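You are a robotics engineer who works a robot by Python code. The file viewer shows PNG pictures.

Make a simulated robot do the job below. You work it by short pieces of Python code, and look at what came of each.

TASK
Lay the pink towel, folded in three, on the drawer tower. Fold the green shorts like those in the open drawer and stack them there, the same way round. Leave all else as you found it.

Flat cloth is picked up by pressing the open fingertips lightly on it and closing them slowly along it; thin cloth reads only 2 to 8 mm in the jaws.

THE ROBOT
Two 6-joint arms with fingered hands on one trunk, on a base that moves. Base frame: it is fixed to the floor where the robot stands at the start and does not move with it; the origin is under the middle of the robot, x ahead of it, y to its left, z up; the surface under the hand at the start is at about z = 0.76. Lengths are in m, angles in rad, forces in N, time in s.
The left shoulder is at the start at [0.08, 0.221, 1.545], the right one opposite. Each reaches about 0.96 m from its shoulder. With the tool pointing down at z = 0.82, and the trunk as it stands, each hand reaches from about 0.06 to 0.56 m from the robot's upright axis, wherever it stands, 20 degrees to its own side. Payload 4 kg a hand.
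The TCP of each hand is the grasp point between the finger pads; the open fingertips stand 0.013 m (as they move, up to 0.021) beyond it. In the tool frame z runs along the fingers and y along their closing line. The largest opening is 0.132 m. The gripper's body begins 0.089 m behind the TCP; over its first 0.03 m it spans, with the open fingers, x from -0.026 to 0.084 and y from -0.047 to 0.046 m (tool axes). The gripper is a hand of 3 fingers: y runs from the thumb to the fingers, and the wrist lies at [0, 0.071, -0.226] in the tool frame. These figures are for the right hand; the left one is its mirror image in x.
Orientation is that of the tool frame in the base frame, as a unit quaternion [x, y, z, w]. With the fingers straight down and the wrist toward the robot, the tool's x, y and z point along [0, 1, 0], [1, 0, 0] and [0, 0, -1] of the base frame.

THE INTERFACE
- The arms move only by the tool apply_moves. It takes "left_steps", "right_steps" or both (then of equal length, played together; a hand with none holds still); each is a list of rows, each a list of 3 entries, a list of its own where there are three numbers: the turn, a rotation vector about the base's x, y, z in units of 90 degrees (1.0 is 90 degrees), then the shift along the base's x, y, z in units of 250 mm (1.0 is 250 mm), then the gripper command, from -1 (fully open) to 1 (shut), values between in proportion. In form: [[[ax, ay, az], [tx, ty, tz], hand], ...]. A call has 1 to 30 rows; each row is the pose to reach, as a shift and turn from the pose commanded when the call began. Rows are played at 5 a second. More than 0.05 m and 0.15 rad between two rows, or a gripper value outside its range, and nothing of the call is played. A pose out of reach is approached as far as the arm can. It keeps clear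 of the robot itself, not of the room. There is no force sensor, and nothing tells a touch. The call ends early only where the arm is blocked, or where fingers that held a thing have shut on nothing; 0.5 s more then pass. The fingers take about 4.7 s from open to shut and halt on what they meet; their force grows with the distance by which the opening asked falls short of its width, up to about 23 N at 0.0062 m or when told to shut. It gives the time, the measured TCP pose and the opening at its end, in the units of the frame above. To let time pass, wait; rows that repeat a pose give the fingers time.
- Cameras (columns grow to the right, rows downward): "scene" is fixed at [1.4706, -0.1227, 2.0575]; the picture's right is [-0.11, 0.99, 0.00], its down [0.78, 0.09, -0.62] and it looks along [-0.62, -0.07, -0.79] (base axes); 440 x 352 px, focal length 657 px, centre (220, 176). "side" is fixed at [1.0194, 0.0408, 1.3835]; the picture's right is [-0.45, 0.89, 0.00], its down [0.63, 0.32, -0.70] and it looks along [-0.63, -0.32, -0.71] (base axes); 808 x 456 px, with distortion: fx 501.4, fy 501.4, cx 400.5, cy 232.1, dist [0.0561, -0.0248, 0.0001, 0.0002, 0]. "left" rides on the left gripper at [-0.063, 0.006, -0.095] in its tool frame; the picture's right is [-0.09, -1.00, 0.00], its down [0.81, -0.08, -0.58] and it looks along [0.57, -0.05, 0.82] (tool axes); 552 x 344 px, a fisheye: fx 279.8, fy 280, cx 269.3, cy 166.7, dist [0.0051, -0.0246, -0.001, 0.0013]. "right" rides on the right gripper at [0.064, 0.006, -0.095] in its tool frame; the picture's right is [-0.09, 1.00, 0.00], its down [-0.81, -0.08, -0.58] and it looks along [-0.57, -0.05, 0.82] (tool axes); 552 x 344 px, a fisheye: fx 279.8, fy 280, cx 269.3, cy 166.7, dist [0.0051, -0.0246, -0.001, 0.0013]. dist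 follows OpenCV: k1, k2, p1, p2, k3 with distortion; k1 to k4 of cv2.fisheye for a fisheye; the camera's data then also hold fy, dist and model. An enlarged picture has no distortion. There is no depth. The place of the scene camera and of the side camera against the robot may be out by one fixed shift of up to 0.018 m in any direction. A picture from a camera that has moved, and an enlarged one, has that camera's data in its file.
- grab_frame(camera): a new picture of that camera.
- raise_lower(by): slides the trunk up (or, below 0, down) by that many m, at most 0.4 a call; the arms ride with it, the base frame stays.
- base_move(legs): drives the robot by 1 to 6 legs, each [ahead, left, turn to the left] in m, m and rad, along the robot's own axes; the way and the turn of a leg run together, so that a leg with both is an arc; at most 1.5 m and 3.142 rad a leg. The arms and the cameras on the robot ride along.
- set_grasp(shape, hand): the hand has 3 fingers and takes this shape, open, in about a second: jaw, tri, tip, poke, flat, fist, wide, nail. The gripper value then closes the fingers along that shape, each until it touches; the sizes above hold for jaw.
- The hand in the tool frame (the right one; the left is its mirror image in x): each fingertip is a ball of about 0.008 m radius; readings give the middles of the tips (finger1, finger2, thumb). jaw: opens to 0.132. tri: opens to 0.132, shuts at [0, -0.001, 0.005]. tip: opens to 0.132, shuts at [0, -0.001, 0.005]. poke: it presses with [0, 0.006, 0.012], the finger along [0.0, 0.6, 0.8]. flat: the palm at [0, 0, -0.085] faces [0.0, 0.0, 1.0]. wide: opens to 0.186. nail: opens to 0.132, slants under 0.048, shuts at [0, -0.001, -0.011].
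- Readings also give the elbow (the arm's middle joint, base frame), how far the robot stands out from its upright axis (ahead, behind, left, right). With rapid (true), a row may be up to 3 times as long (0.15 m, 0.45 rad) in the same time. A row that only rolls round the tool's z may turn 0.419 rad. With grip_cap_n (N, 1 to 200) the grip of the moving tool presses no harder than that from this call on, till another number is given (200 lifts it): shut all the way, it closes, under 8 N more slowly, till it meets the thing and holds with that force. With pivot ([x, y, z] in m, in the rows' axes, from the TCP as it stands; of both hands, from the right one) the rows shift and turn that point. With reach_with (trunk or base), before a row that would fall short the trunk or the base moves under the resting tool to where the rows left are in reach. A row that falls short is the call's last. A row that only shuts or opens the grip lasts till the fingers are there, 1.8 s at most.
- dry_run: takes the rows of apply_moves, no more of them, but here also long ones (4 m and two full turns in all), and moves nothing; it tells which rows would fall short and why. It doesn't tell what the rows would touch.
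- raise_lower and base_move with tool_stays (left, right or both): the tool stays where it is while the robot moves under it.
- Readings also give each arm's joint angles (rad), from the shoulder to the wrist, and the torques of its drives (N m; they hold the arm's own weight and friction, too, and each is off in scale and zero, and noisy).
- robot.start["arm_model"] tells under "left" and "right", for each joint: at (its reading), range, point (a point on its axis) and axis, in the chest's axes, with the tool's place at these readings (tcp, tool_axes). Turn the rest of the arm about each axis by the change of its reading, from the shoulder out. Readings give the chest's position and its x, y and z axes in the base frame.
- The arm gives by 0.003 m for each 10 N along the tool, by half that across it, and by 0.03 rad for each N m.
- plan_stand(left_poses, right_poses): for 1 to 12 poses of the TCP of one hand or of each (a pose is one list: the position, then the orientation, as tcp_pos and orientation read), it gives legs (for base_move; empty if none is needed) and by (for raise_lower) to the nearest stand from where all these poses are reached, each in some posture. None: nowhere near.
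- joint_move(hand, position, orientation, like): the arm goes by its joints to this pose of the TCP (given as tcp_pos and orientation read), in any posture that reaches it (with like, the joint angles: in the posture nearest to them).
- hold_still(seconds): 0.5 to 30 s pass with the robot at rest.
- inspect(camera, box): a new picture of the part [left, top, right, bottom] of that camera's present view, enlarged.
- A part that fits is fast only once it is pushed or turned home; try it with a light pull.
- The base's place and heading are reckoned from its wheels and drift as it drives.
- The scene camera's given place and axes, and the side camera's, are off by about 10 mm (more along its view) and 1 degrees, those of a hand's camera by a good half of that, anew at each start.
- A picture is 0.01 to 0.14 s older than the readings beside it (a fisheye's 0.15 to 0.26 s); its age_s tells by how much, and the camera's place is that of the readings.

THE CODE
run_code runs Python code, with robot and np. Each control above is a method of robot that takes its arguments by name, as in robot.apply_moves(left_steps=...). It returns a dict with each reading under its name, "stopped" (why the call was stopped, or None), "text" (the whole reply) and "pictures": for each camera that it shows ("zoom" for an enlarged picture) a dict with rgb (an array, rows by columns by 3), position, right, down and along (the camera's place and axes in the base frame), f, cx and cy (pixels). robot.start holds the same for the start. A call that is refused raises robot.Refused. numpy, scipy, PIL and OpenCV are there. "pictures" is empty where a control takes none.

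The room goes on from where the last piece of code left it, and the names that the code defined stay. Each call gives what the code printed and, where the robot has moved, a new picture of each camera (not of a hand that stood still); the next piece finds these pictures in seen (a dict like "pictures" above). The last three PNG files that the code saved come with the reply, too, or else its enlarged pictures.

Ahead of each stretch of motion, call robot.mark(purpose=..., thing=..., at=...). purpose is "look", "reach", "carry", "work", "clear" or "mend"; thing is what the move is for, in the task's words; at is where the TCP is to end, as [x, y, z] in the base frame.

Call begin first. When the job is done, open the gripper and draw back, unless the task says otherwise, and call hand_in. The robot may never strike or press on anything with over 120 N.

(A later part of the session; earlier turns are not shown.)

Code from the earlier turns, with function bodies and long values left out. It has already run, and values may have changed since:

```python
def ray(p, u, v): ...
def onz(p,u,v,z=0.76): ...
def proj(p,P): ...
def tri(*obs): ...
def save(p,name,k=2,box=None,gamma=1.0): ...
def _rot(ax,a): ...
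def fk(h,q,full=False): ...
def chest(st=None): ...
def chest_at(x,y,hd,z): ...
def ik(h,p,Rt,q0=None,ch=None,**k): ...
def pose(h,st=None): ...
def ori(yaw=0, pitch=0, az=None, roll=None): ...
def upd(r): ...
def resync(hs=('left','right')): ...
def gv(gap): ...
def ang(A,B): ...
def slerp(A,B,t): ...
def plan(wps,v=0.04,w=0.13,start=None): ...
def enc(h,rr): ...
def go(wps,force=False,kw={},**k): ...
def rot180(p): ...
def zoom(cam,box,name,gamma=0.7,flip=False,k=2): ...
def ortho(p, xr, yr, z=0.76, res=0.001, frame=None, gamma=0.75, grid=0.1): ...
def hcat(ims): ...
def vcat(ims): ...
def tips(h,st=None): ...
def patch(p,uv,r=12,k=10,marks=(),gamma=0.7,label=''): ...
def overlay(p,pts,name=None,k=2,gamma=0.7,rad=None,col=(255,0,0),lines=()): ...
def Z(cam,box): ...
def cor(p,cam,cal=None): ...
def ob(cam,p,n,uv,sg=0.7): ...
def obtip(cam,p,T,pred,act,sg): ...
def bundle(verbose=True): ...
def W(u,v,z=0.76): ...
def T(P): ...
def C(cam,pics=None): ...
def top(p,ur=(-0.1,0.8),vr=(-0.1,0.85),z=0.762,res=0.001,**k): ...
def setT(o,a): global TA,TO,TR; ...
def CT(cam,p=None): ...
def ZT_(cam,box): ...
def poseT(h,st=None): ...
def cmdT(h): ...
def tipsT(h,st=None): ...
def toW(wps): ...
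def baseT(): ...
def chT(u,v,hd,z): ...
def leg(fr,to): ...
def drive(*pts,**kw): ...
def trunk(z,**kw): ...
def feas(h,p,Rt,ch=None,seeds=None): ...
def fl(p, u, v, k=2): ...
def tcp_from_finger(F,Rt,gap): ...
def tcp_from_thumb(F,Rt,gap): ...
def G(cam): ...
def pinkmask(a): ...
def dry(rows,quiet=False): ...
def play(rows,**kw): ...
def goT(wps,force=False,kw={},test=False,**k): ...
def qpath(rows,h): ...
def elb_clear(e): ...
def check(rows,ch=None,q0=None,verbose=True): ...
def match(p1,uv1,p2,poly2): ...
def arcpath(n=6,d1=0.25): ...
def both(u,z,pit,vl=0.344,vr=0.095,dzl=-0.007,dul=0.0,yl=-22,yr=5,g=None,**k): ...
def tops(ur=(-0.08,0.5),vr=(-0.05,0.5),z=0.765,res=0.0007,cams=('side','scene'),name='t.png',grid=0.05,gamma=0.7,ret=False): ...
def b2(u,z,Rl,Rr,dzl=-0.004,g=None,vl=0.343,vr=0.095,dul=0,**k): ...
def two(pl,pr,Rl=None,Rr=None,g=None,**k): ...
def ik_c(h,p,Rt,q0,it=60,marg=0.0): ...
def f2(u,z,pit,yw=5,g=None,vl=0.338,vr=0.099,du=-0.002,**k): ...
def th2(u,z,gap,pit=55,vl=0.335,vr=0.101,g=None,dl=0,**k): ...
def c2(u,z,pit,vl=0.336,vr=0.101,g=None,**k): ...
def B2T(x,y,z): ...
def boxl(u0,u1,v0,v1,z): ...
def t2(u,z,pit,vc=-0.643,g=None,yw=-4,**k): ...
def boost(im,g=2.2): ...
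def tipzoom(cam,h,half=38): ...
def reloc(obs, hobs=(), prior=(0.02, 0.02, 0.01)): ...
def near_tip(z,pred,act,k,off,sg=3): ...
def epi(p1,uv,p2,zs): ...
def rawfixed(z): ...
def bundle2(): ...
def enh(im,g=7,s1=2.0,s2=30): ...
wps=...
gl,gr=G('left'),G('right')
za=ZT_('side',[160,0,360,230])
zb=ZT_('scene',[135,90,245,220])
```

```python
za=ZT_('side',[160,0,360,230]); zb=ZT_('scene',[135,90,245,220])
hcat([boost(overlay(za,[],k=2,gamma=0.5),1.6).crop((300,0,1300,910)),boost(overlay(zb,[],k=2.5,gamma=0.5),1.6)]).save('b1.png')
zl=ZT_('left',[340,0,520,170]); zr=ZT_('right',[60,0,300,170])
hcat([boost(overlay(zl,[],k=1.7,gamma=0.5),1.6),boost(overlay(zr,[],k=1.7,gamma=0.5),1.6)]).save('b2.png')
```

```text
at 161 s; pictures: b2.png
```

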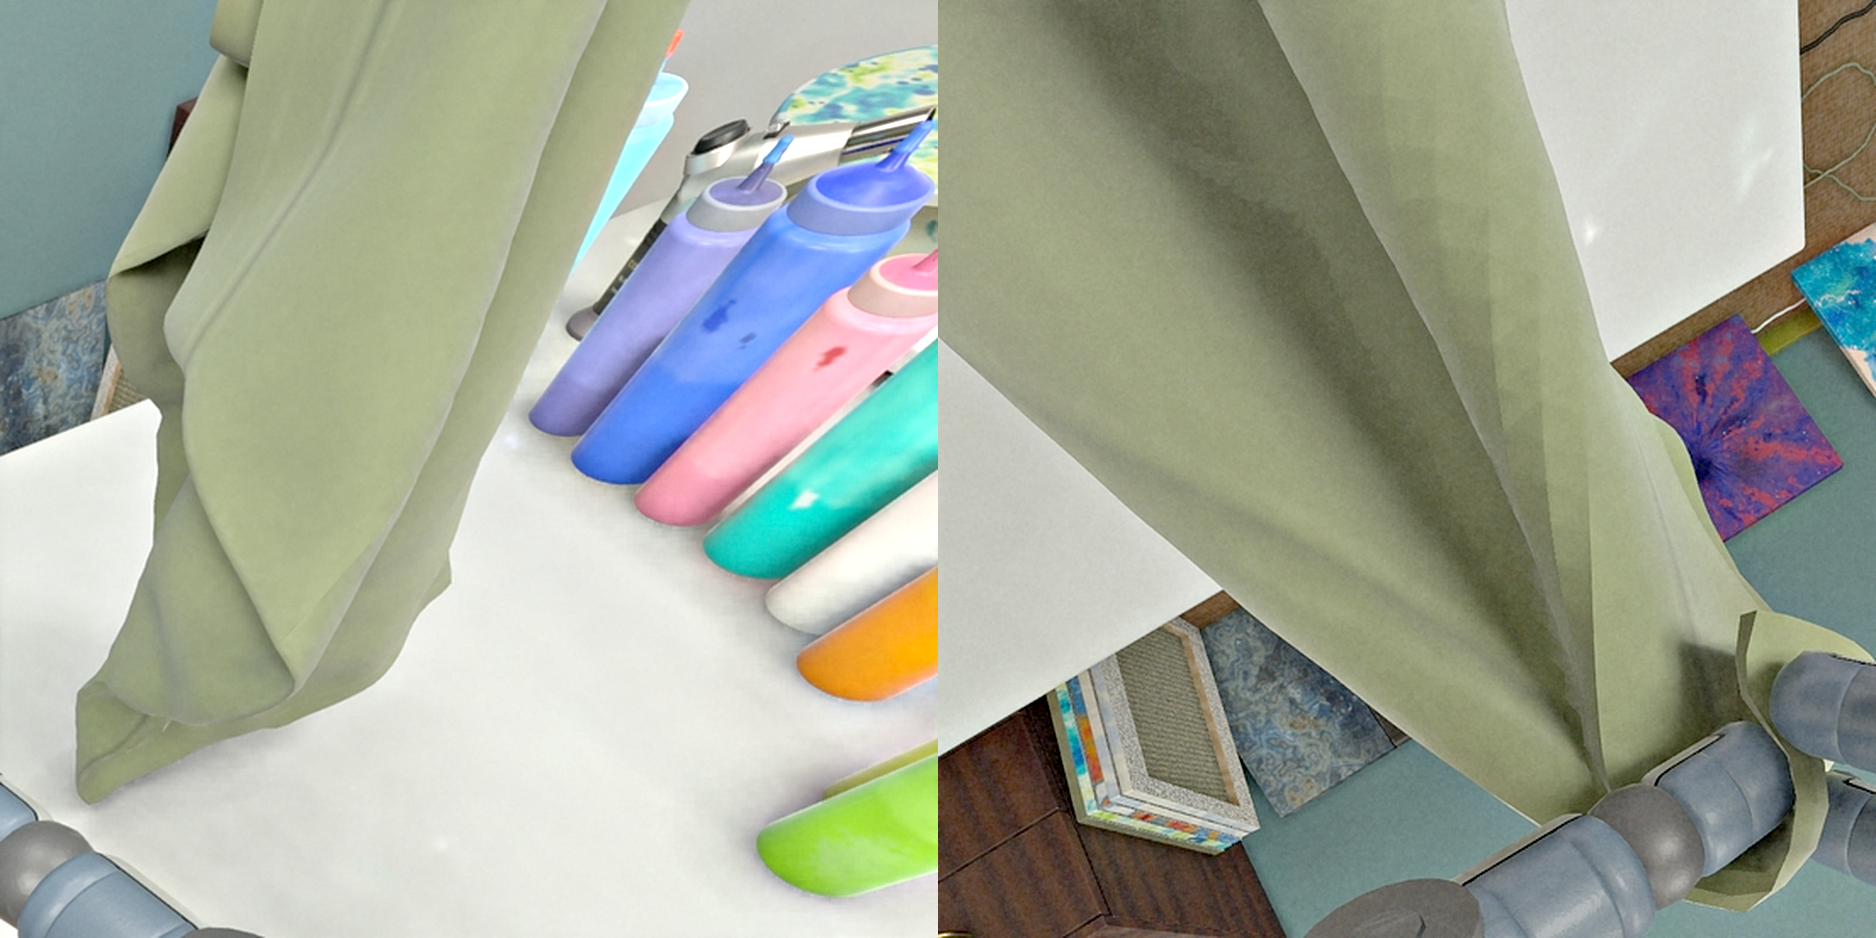

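View /workdir/runs/start0/b1.png

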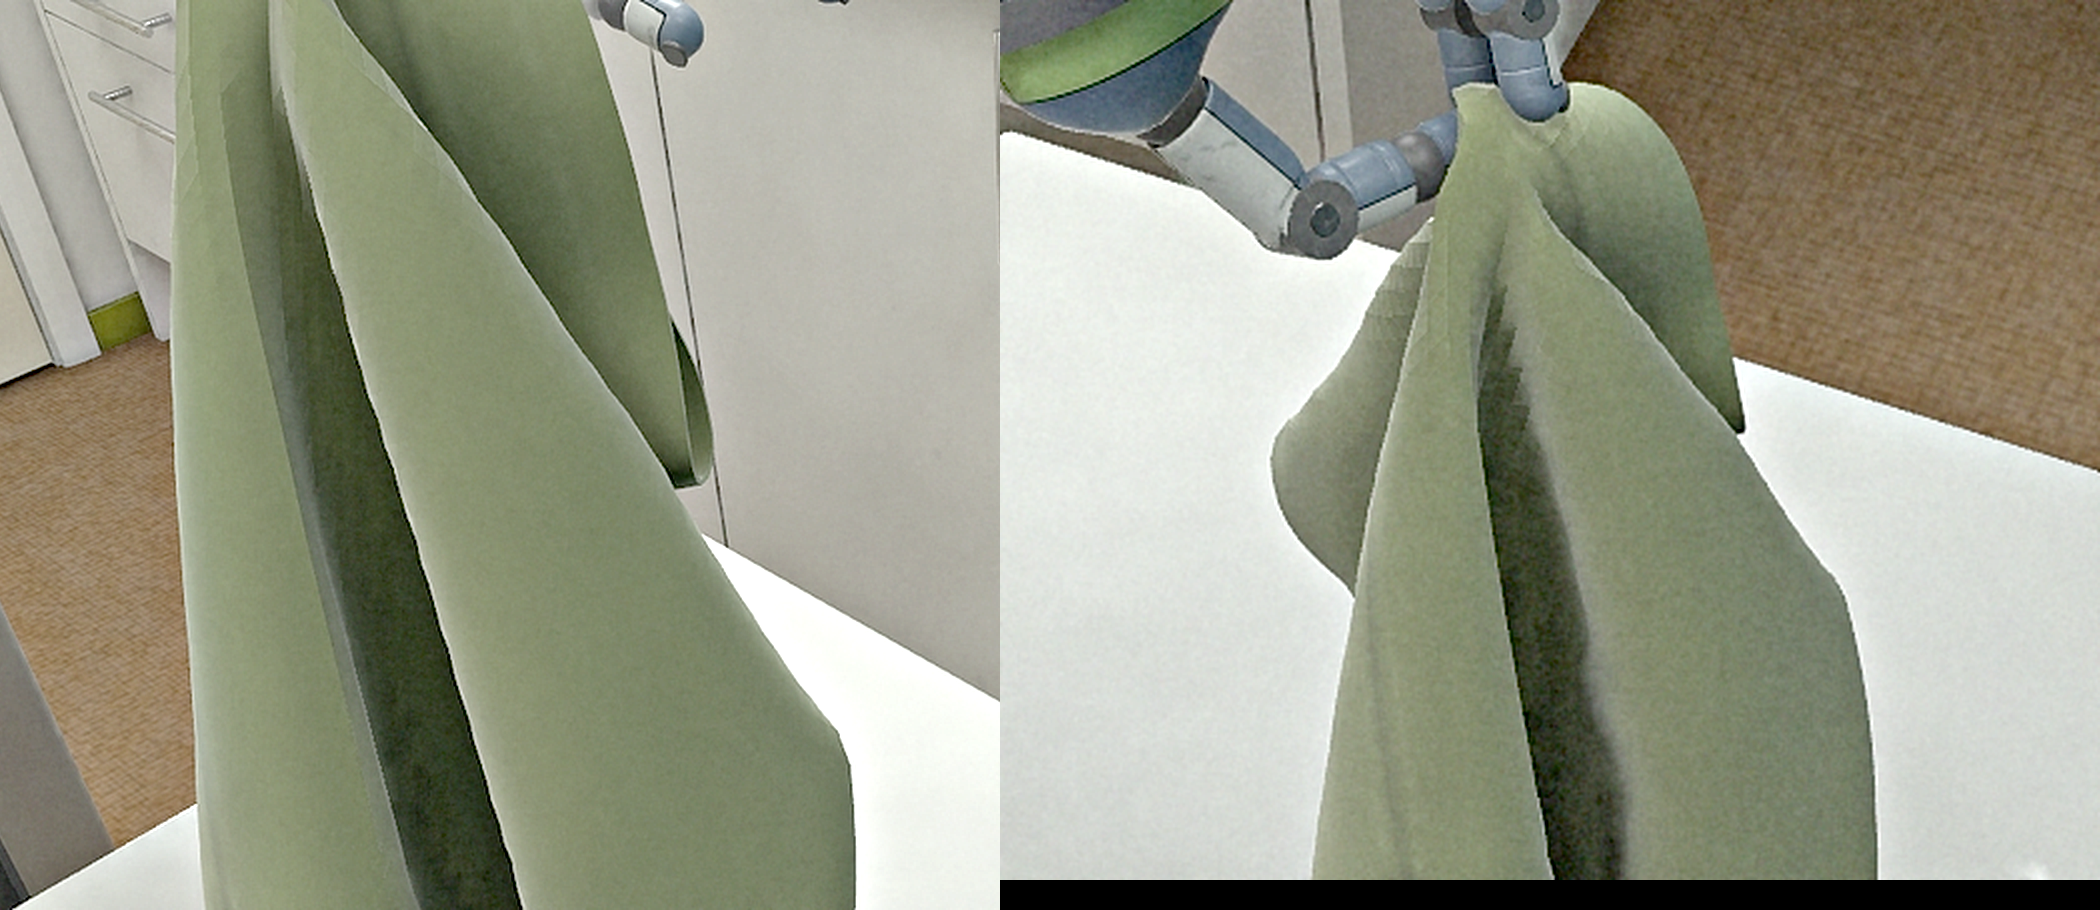

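```python
print('W1',tri((za,(690+300)/2,485/2),(zb,742/2.5,432/2.5)))
print(zl['position'])
E=epi(zb,(272/2.5,455/2.5),None,np.arange(0.86,1.2,0.03))
E1=[tri((za,(690+300)/2,485/2),(zb,742/2.5,432/2.5))[0]]
zl4=ZT_('left',[350,0,552,30]); zl5=ZT_('left',[355,60,465,165])
hcat([boost(overlay(zl4,E+E1,k=1.7,gamma=0.5),1.6),boost(overlay(zl5,E,k=1.7,gamma=0.5),1.6)]).save('b2.png'); print(np.array(E))
```

```text
W1 (array([0.3156, 0.4436, 1.1303]), [0.0006, 0.0006])
[0.1071 0.1668 1.2248]
[[0.1802 0.214  0.86  ]
 [0.2014 0.2266 0.89  ]
 [0.2226 0.2393 0.92  ]
 [0.2437 0.252  0.95  ]
 [0.2649 0.2647 0.98  ]
 [0.286  0.2774 1.01  ]
 [0.3072 0.2901 1.04  ]
 [0.3284 0.3028 1.07  ]
 [0.3495 0.3155 1.1   ]
 [0.3707 0.3282 1.13  ]
 [0.3919 0.3409 1.16  ]
 [0.413  0.3536 1.19  ]]
at 161 s; pictures: b2.png
```

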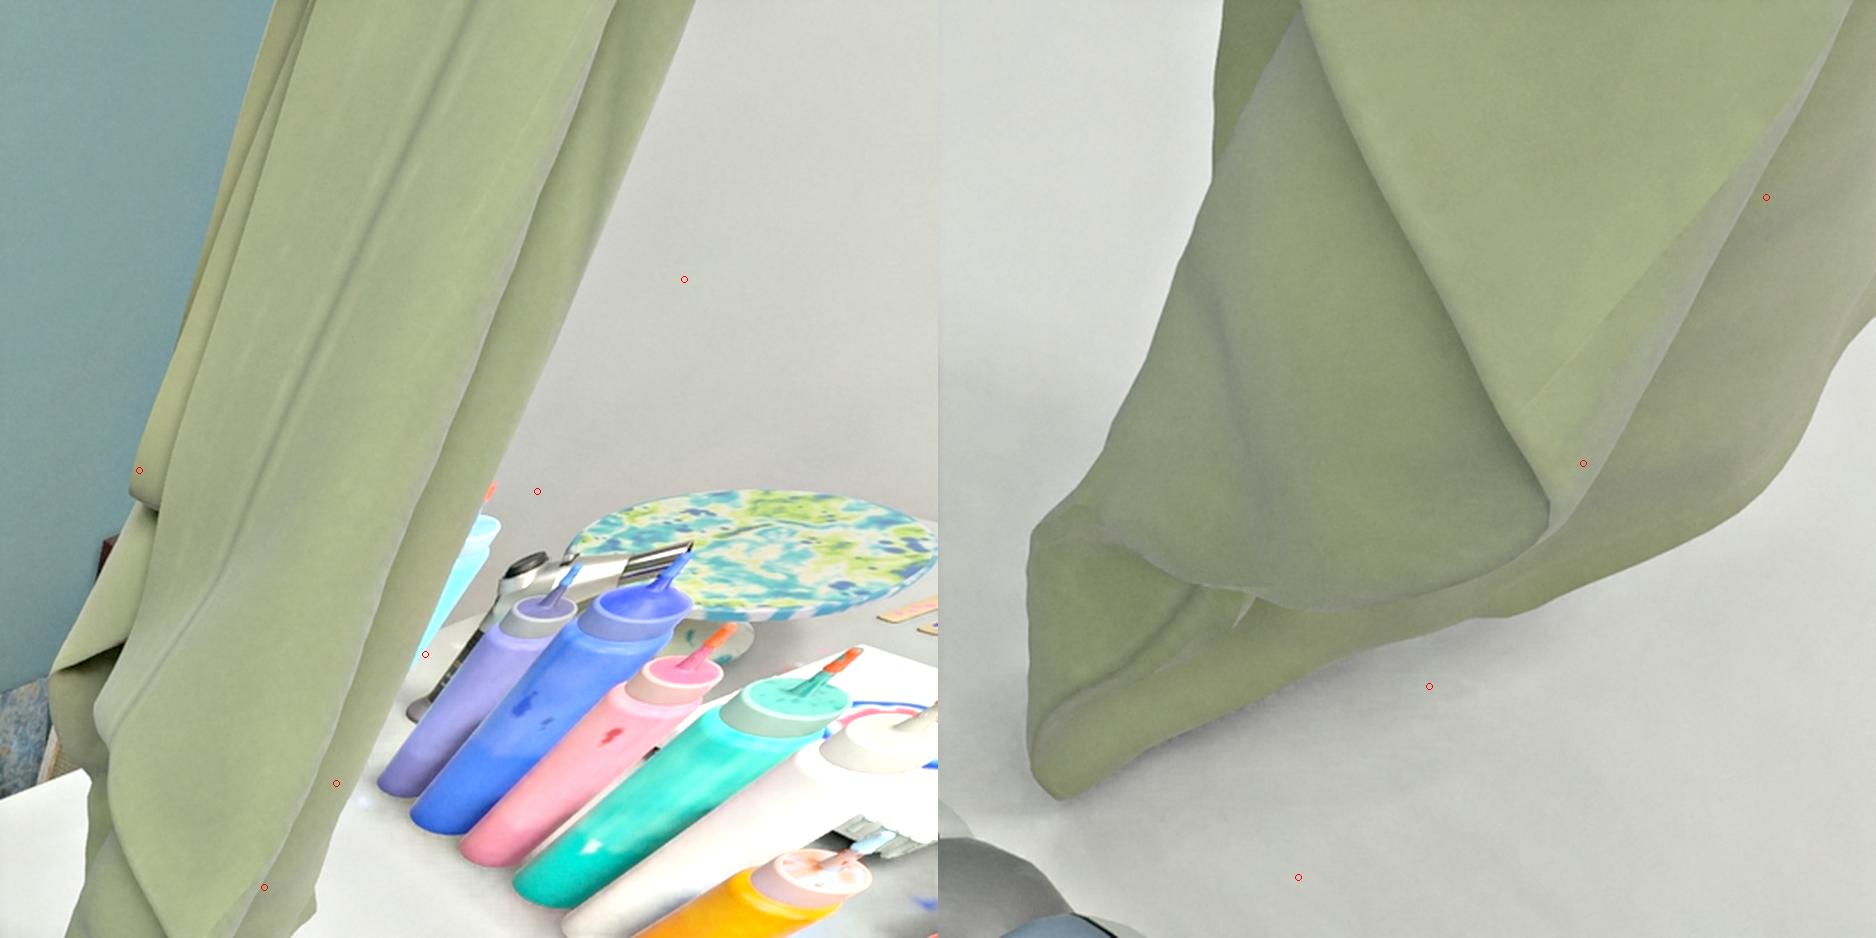

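```python
print(baseT(), poseT('left'), poseT('right'))
from PIL import Image
ps={c:G(c) for c in ['scene','side','left','right']}
Image.fromarray(ps['side']['rgb']).save('a_side.png')
Image.fromarray(ps['scene']['rgb']).resize((880,704),Image.LANCZOS).save('a_scene.png')
Image.fromarray(np.vstack([ps['left']['rgb'],ps['right']['rgb']])).resize((1104,1376),Image.LANCZOS).save('a_hands.png')
```

```text
[ 0.3795 -0.2173 91.4501] (array([0.1009, 0.2305, 1.1264]), array([[-0.3932, -0.9   ,  0.1883],
       [-0.3722,  0.3431,  0.8624],
       [-0.8408,  0.269 , -0.4699]])) (array([0.3358, 0.384 , 1.2504]), array([[-0.3381, -0.8533, -0.397 ],
       [-0.7686,  0.0068,  0.6398],
       [-0.5432,  0.5214, -0.6581]]))
at 161 s; pictures: a_side.png, a_scene.png, a_hands.png
```

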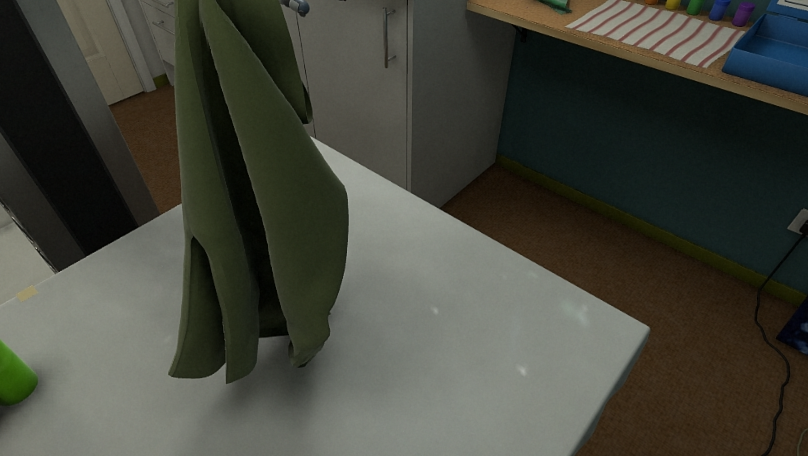

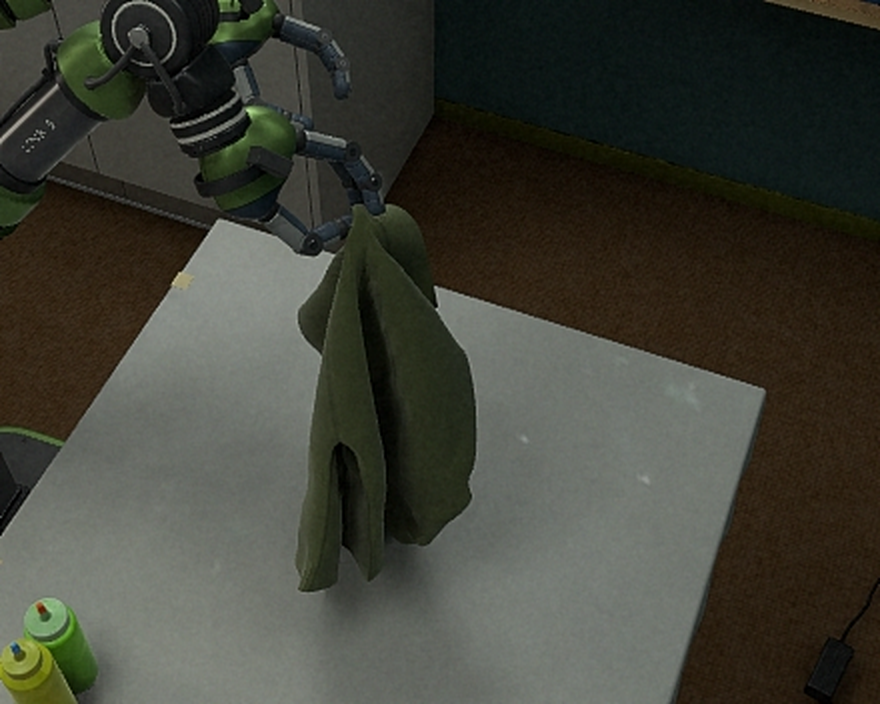

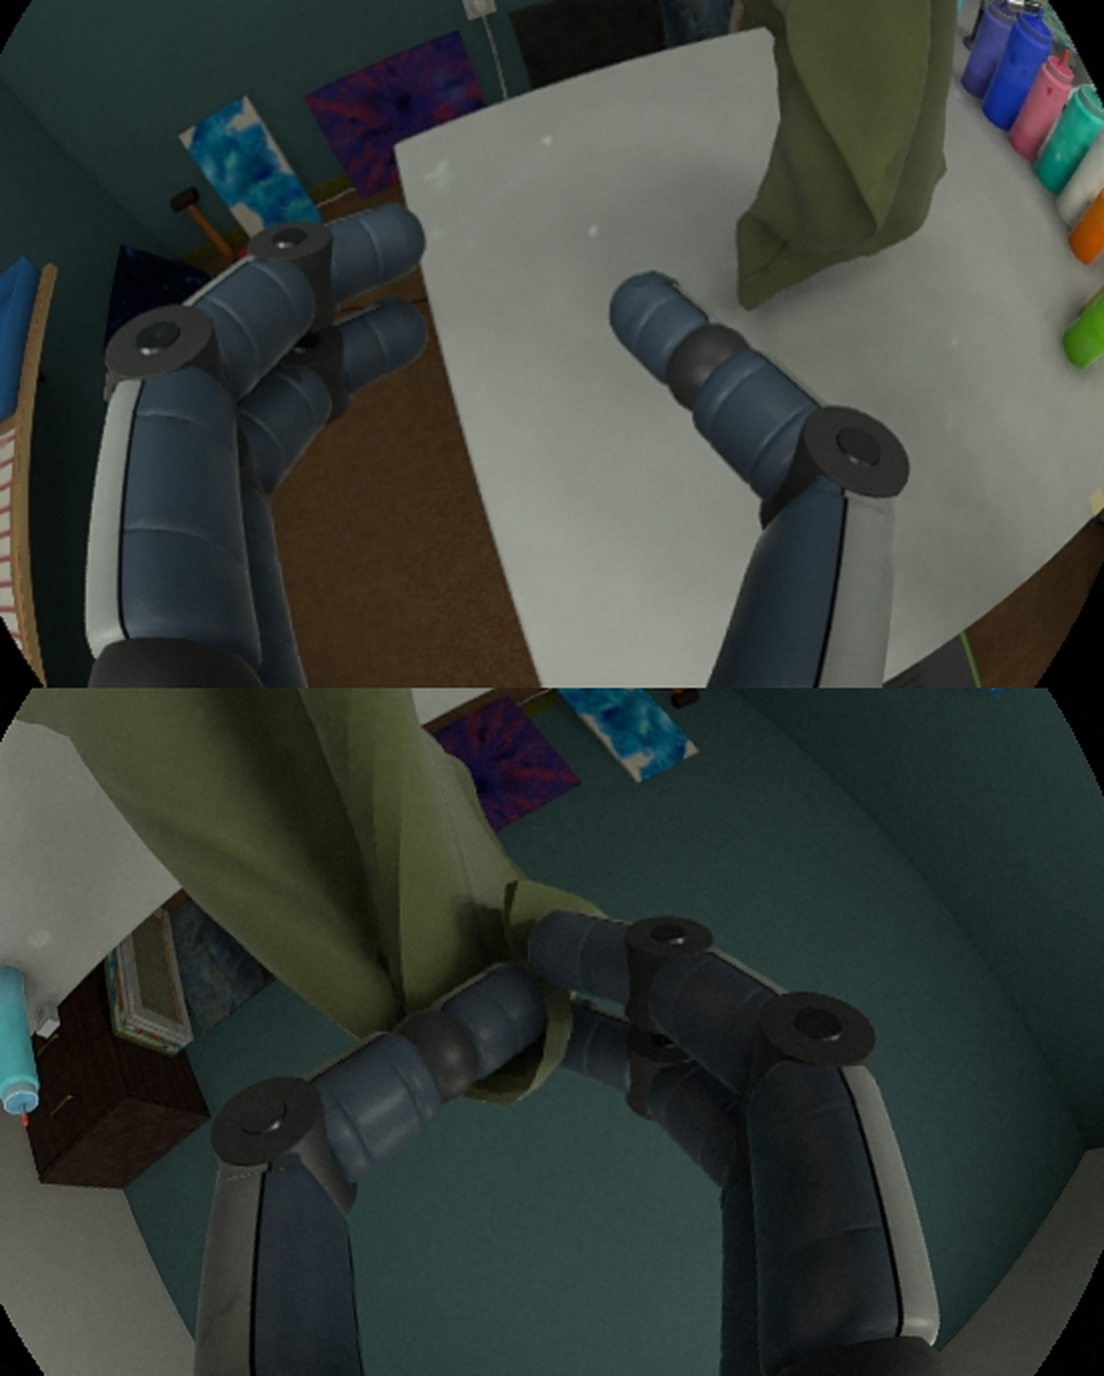

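```python
zl=ZT_('left',[340,0,500,170]); zs=ZT_('side',[150,0,400,200]); zc=ZT_('scene',[135,80,255,200])
def sv(p,name,g=0.6):
    Image.fromarray((255*(p['rgb']/255.)**g).astype(np.uint8)).save(name)
print(zl['rgb'].shape,zs['rgb'].shape,zc['rgb'].shape)
sv(zl,'a1.png'); sv(zs,'a2.png'); sv(zc,'a3.png')
```

```text
(552, 552, 3) (455, 808, 3) (352, 440, 3)
at 161 s; pictures: a1.png, a2.png, a3.png
```

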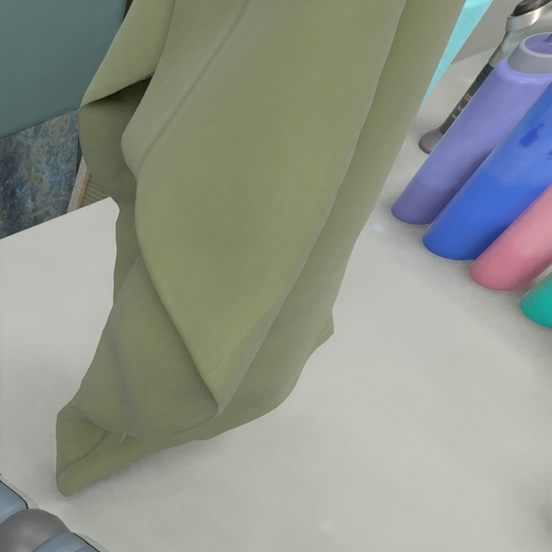

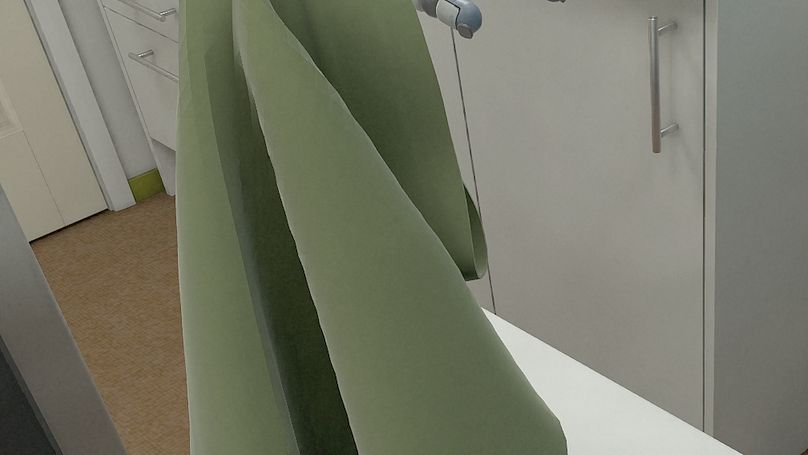

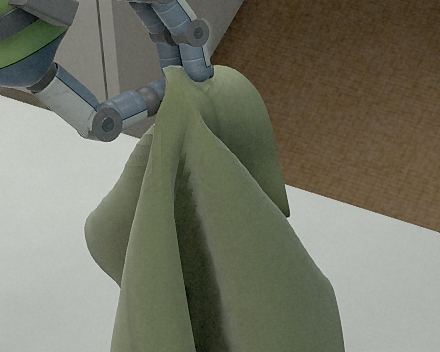

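```python
print(tri((zl,80,105),(zs,470,280),(zc,288,215)))
print(tri((zs,470,280),(zc,288,215)))
print(tri((zl,80,105),(zs,470,280)))
print(tri((zl,80,105),(zs,465,185)))
zl2=ZT_('left',[360,0,430,60]); zs2=ZT_('side',[250,20,390,140]); zc2=ZT_('scene',[170,95,240,165])
sv(zl2,'a1.png'); sv(zs2,'a2.png'); sv(zc2,'a3.png')
for p in (zl2,zs2,zc2): print(p['position'],p['along'],p['f'])
```

```text
(array([0.2803, 0.4172, 1.0891]), [0.0105, 0.0191, 0.0127])
(array([0.3163, 0.4431, 1.1308]), [0.0016, 0.0016])
(array([0.2716, 0.3981, 1.0904]), [0.011, 0.011])
(array([0.2433, 0.3614, 1.1123]), [0.0074, 0.0074])
[0.1071 0.1668 1.2248] [-0.0163  0.4785 -0.8779] 1342.0
[0.5519 0.7655 1.3826] [-0.5266 -0.4681 -0.7097] 1923.2
[1.0342 0.7261 2.0704] [-0.5675 -0.2198 -0.7935] 3303.0
at 161 s; pictures: a1.png, a2.png, a3.png
```

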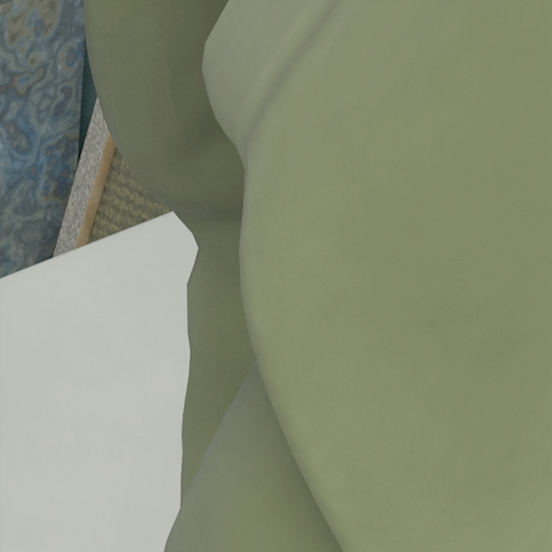

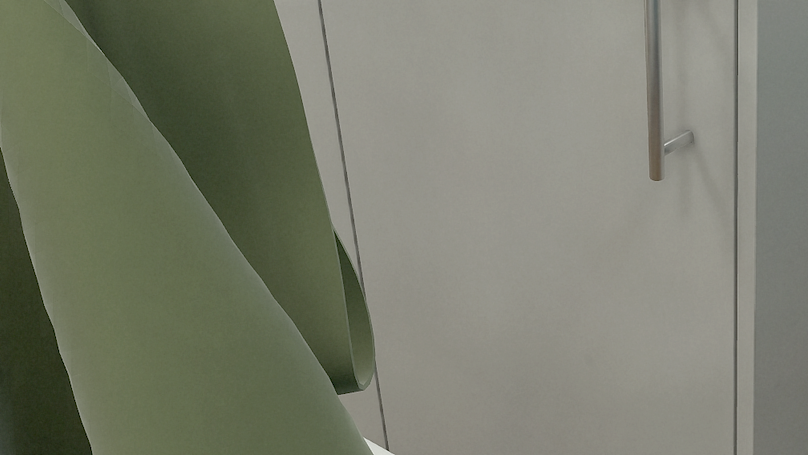

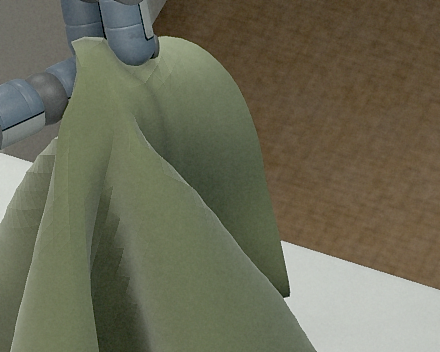

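```python
W1=np.array([0.3163,0.4431,1.1308])
print(proj(zl,W1),proj(ps['left'],W1),proj(ps['left'],poseT('right')[0]))
z=ZT_('left',[330,0,552,222]); 
print(proj(z,W1))
overlay(z,[W1,np.array([0.2803, 0.4172, 1.0891]),np.array([0.2433, 0.3614, 1.1123])],'a1.png',k=2,gamma=0.6)
o,d=ray(zl,80,105)
L=[o+d*t for t in np.linspace(0.2,0.5,7)]
print(np.array(L).round(3))
overlay(ps['side'],L,'a2.png',k=2,gamma=0.6)
overlay(ps['scene'],L,'a3.png',k=3,gamma=0.6)
```

```text
[168.3729 -88.7071] [383.0061 -66.8371] [ 429.7399 -142.3973]
[208.7848 202.0202]
[[0.206 0.318 1.139]
 [0.231 0.356 1.118]
 [0.256 0.394 1.097]
 [0.28  0.432 1.075]
 [0.305 0.47  1.054]
 [0.33  0.507 1.033]
 [0.355 0.545 1.011]]
at 161 s; pictures: a1.png, a2.png, a3.png
```

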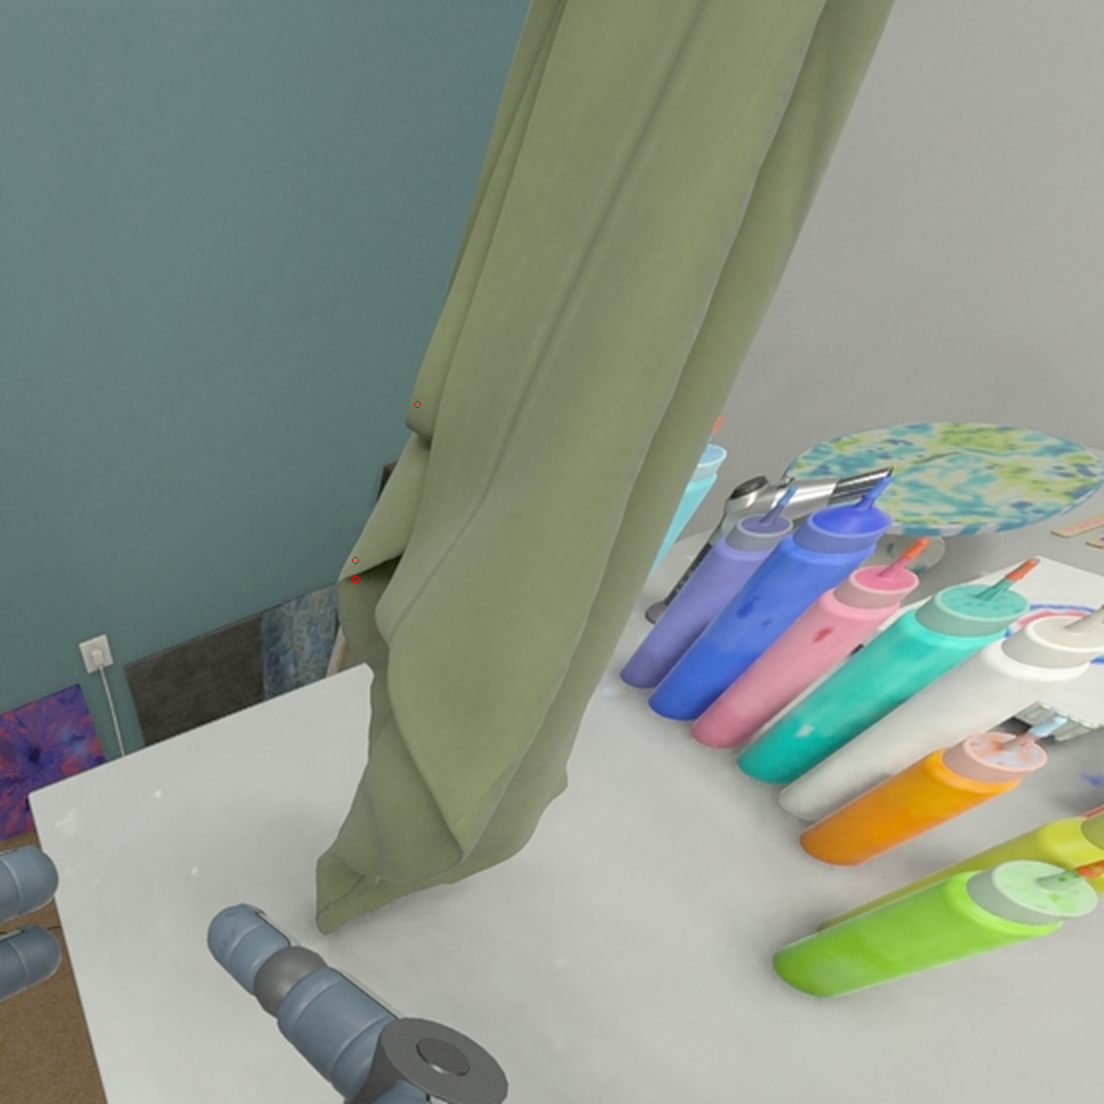

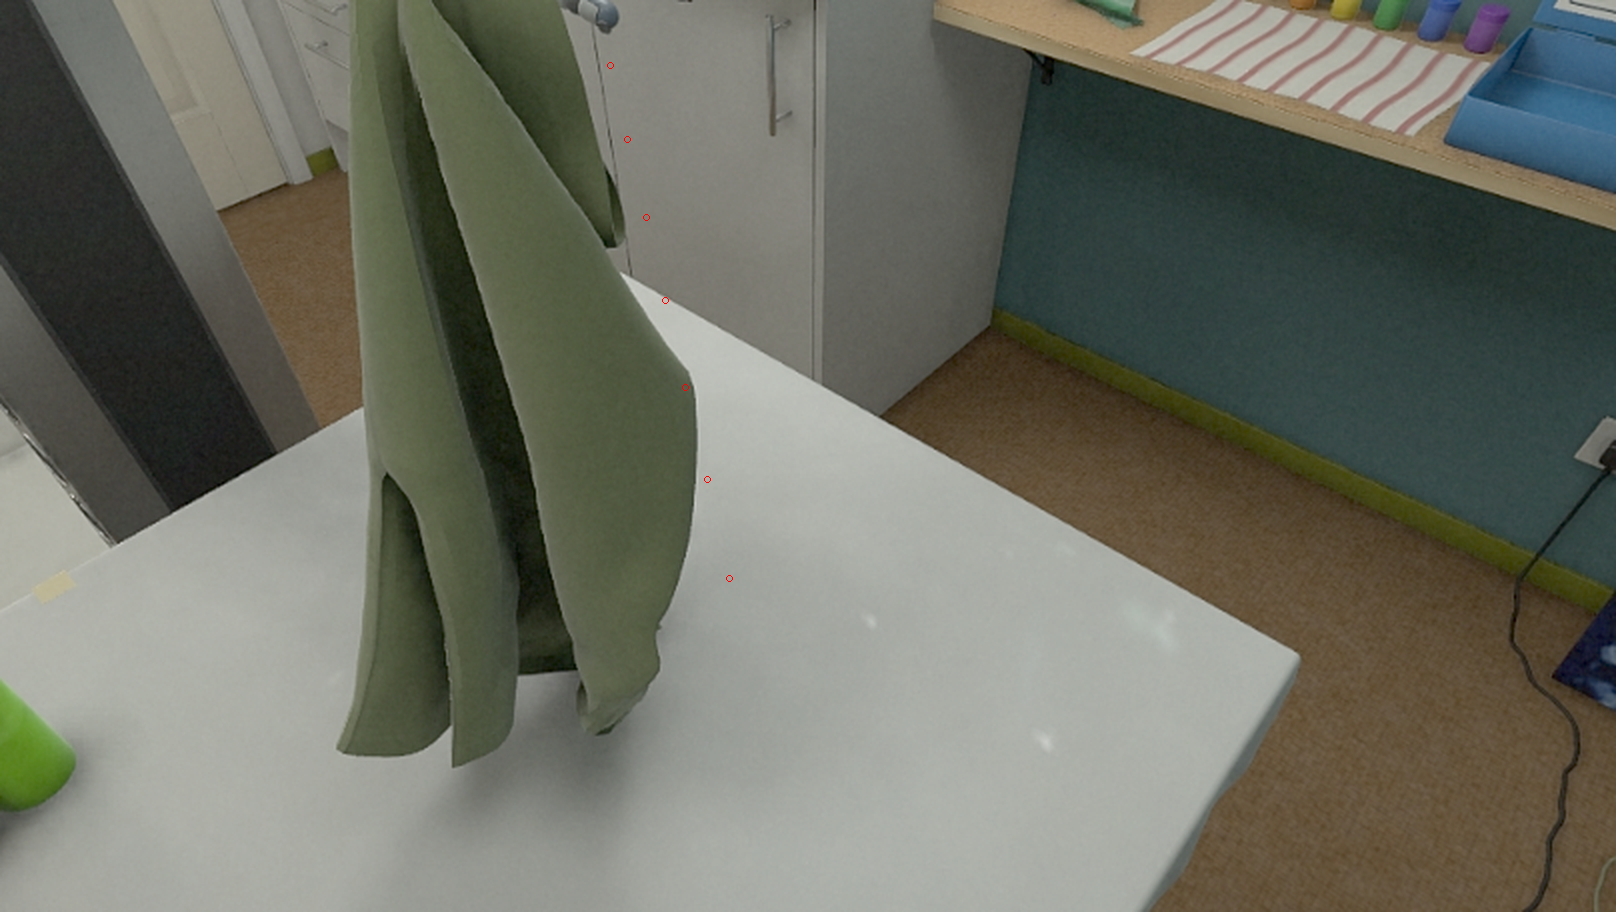

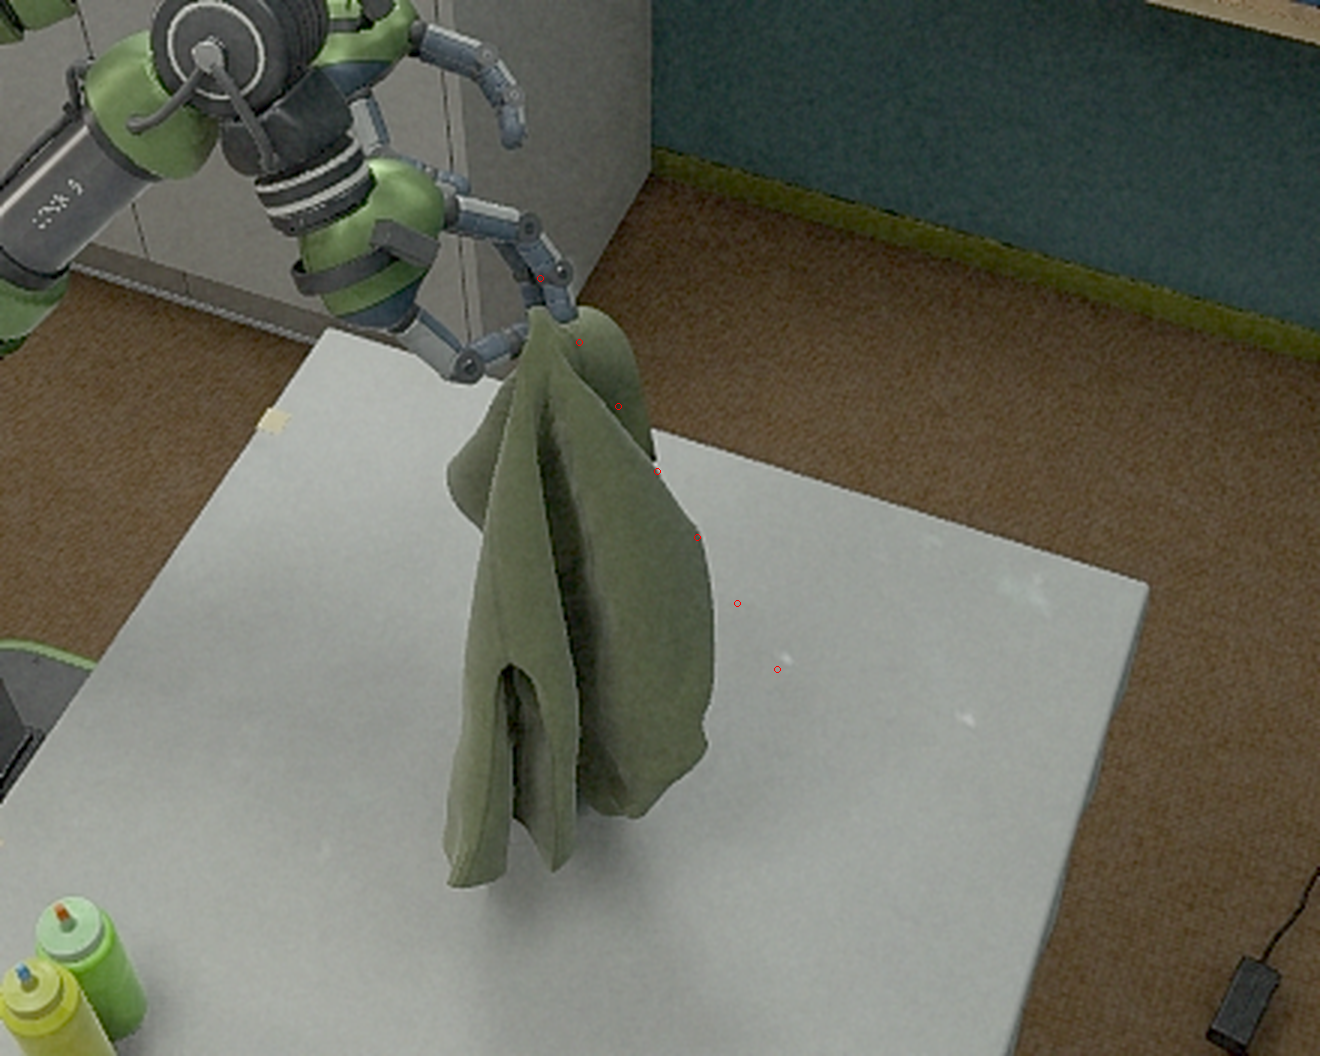

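```python
zA=z
zr=ZT_('right',[20,0,300,200])
print(zr['position'],zr['along'],zr['f'],zr['rgb'].shape)
pts=[]
for uv in [(378,610),(390,640),(465,850),(320,925)]:
    o,d=ray(zA,uv[0]/2,uv[1]/2); pts+= [o+d*t for t in np.arange(0.24,0.42,0.03)]
overlay(zr,pts+[W1],'a1.png',k=2,gamma=0.6)
zr2=ZT_('right',[60,0,220,60]); sv(zr2,'a2.png')
zl3=ZT_('left',[330,0,470,100]); overlay(zl3,[],'a3.png',k=2,gamma=0.7)
```

```text
[0.3496 0.2723 1.2831] [-0.0975  0.9628 -0.2518] 310.9 (552, 552, 3)
at 161 s; pictures: a1.png, a2.png, a3.png
```

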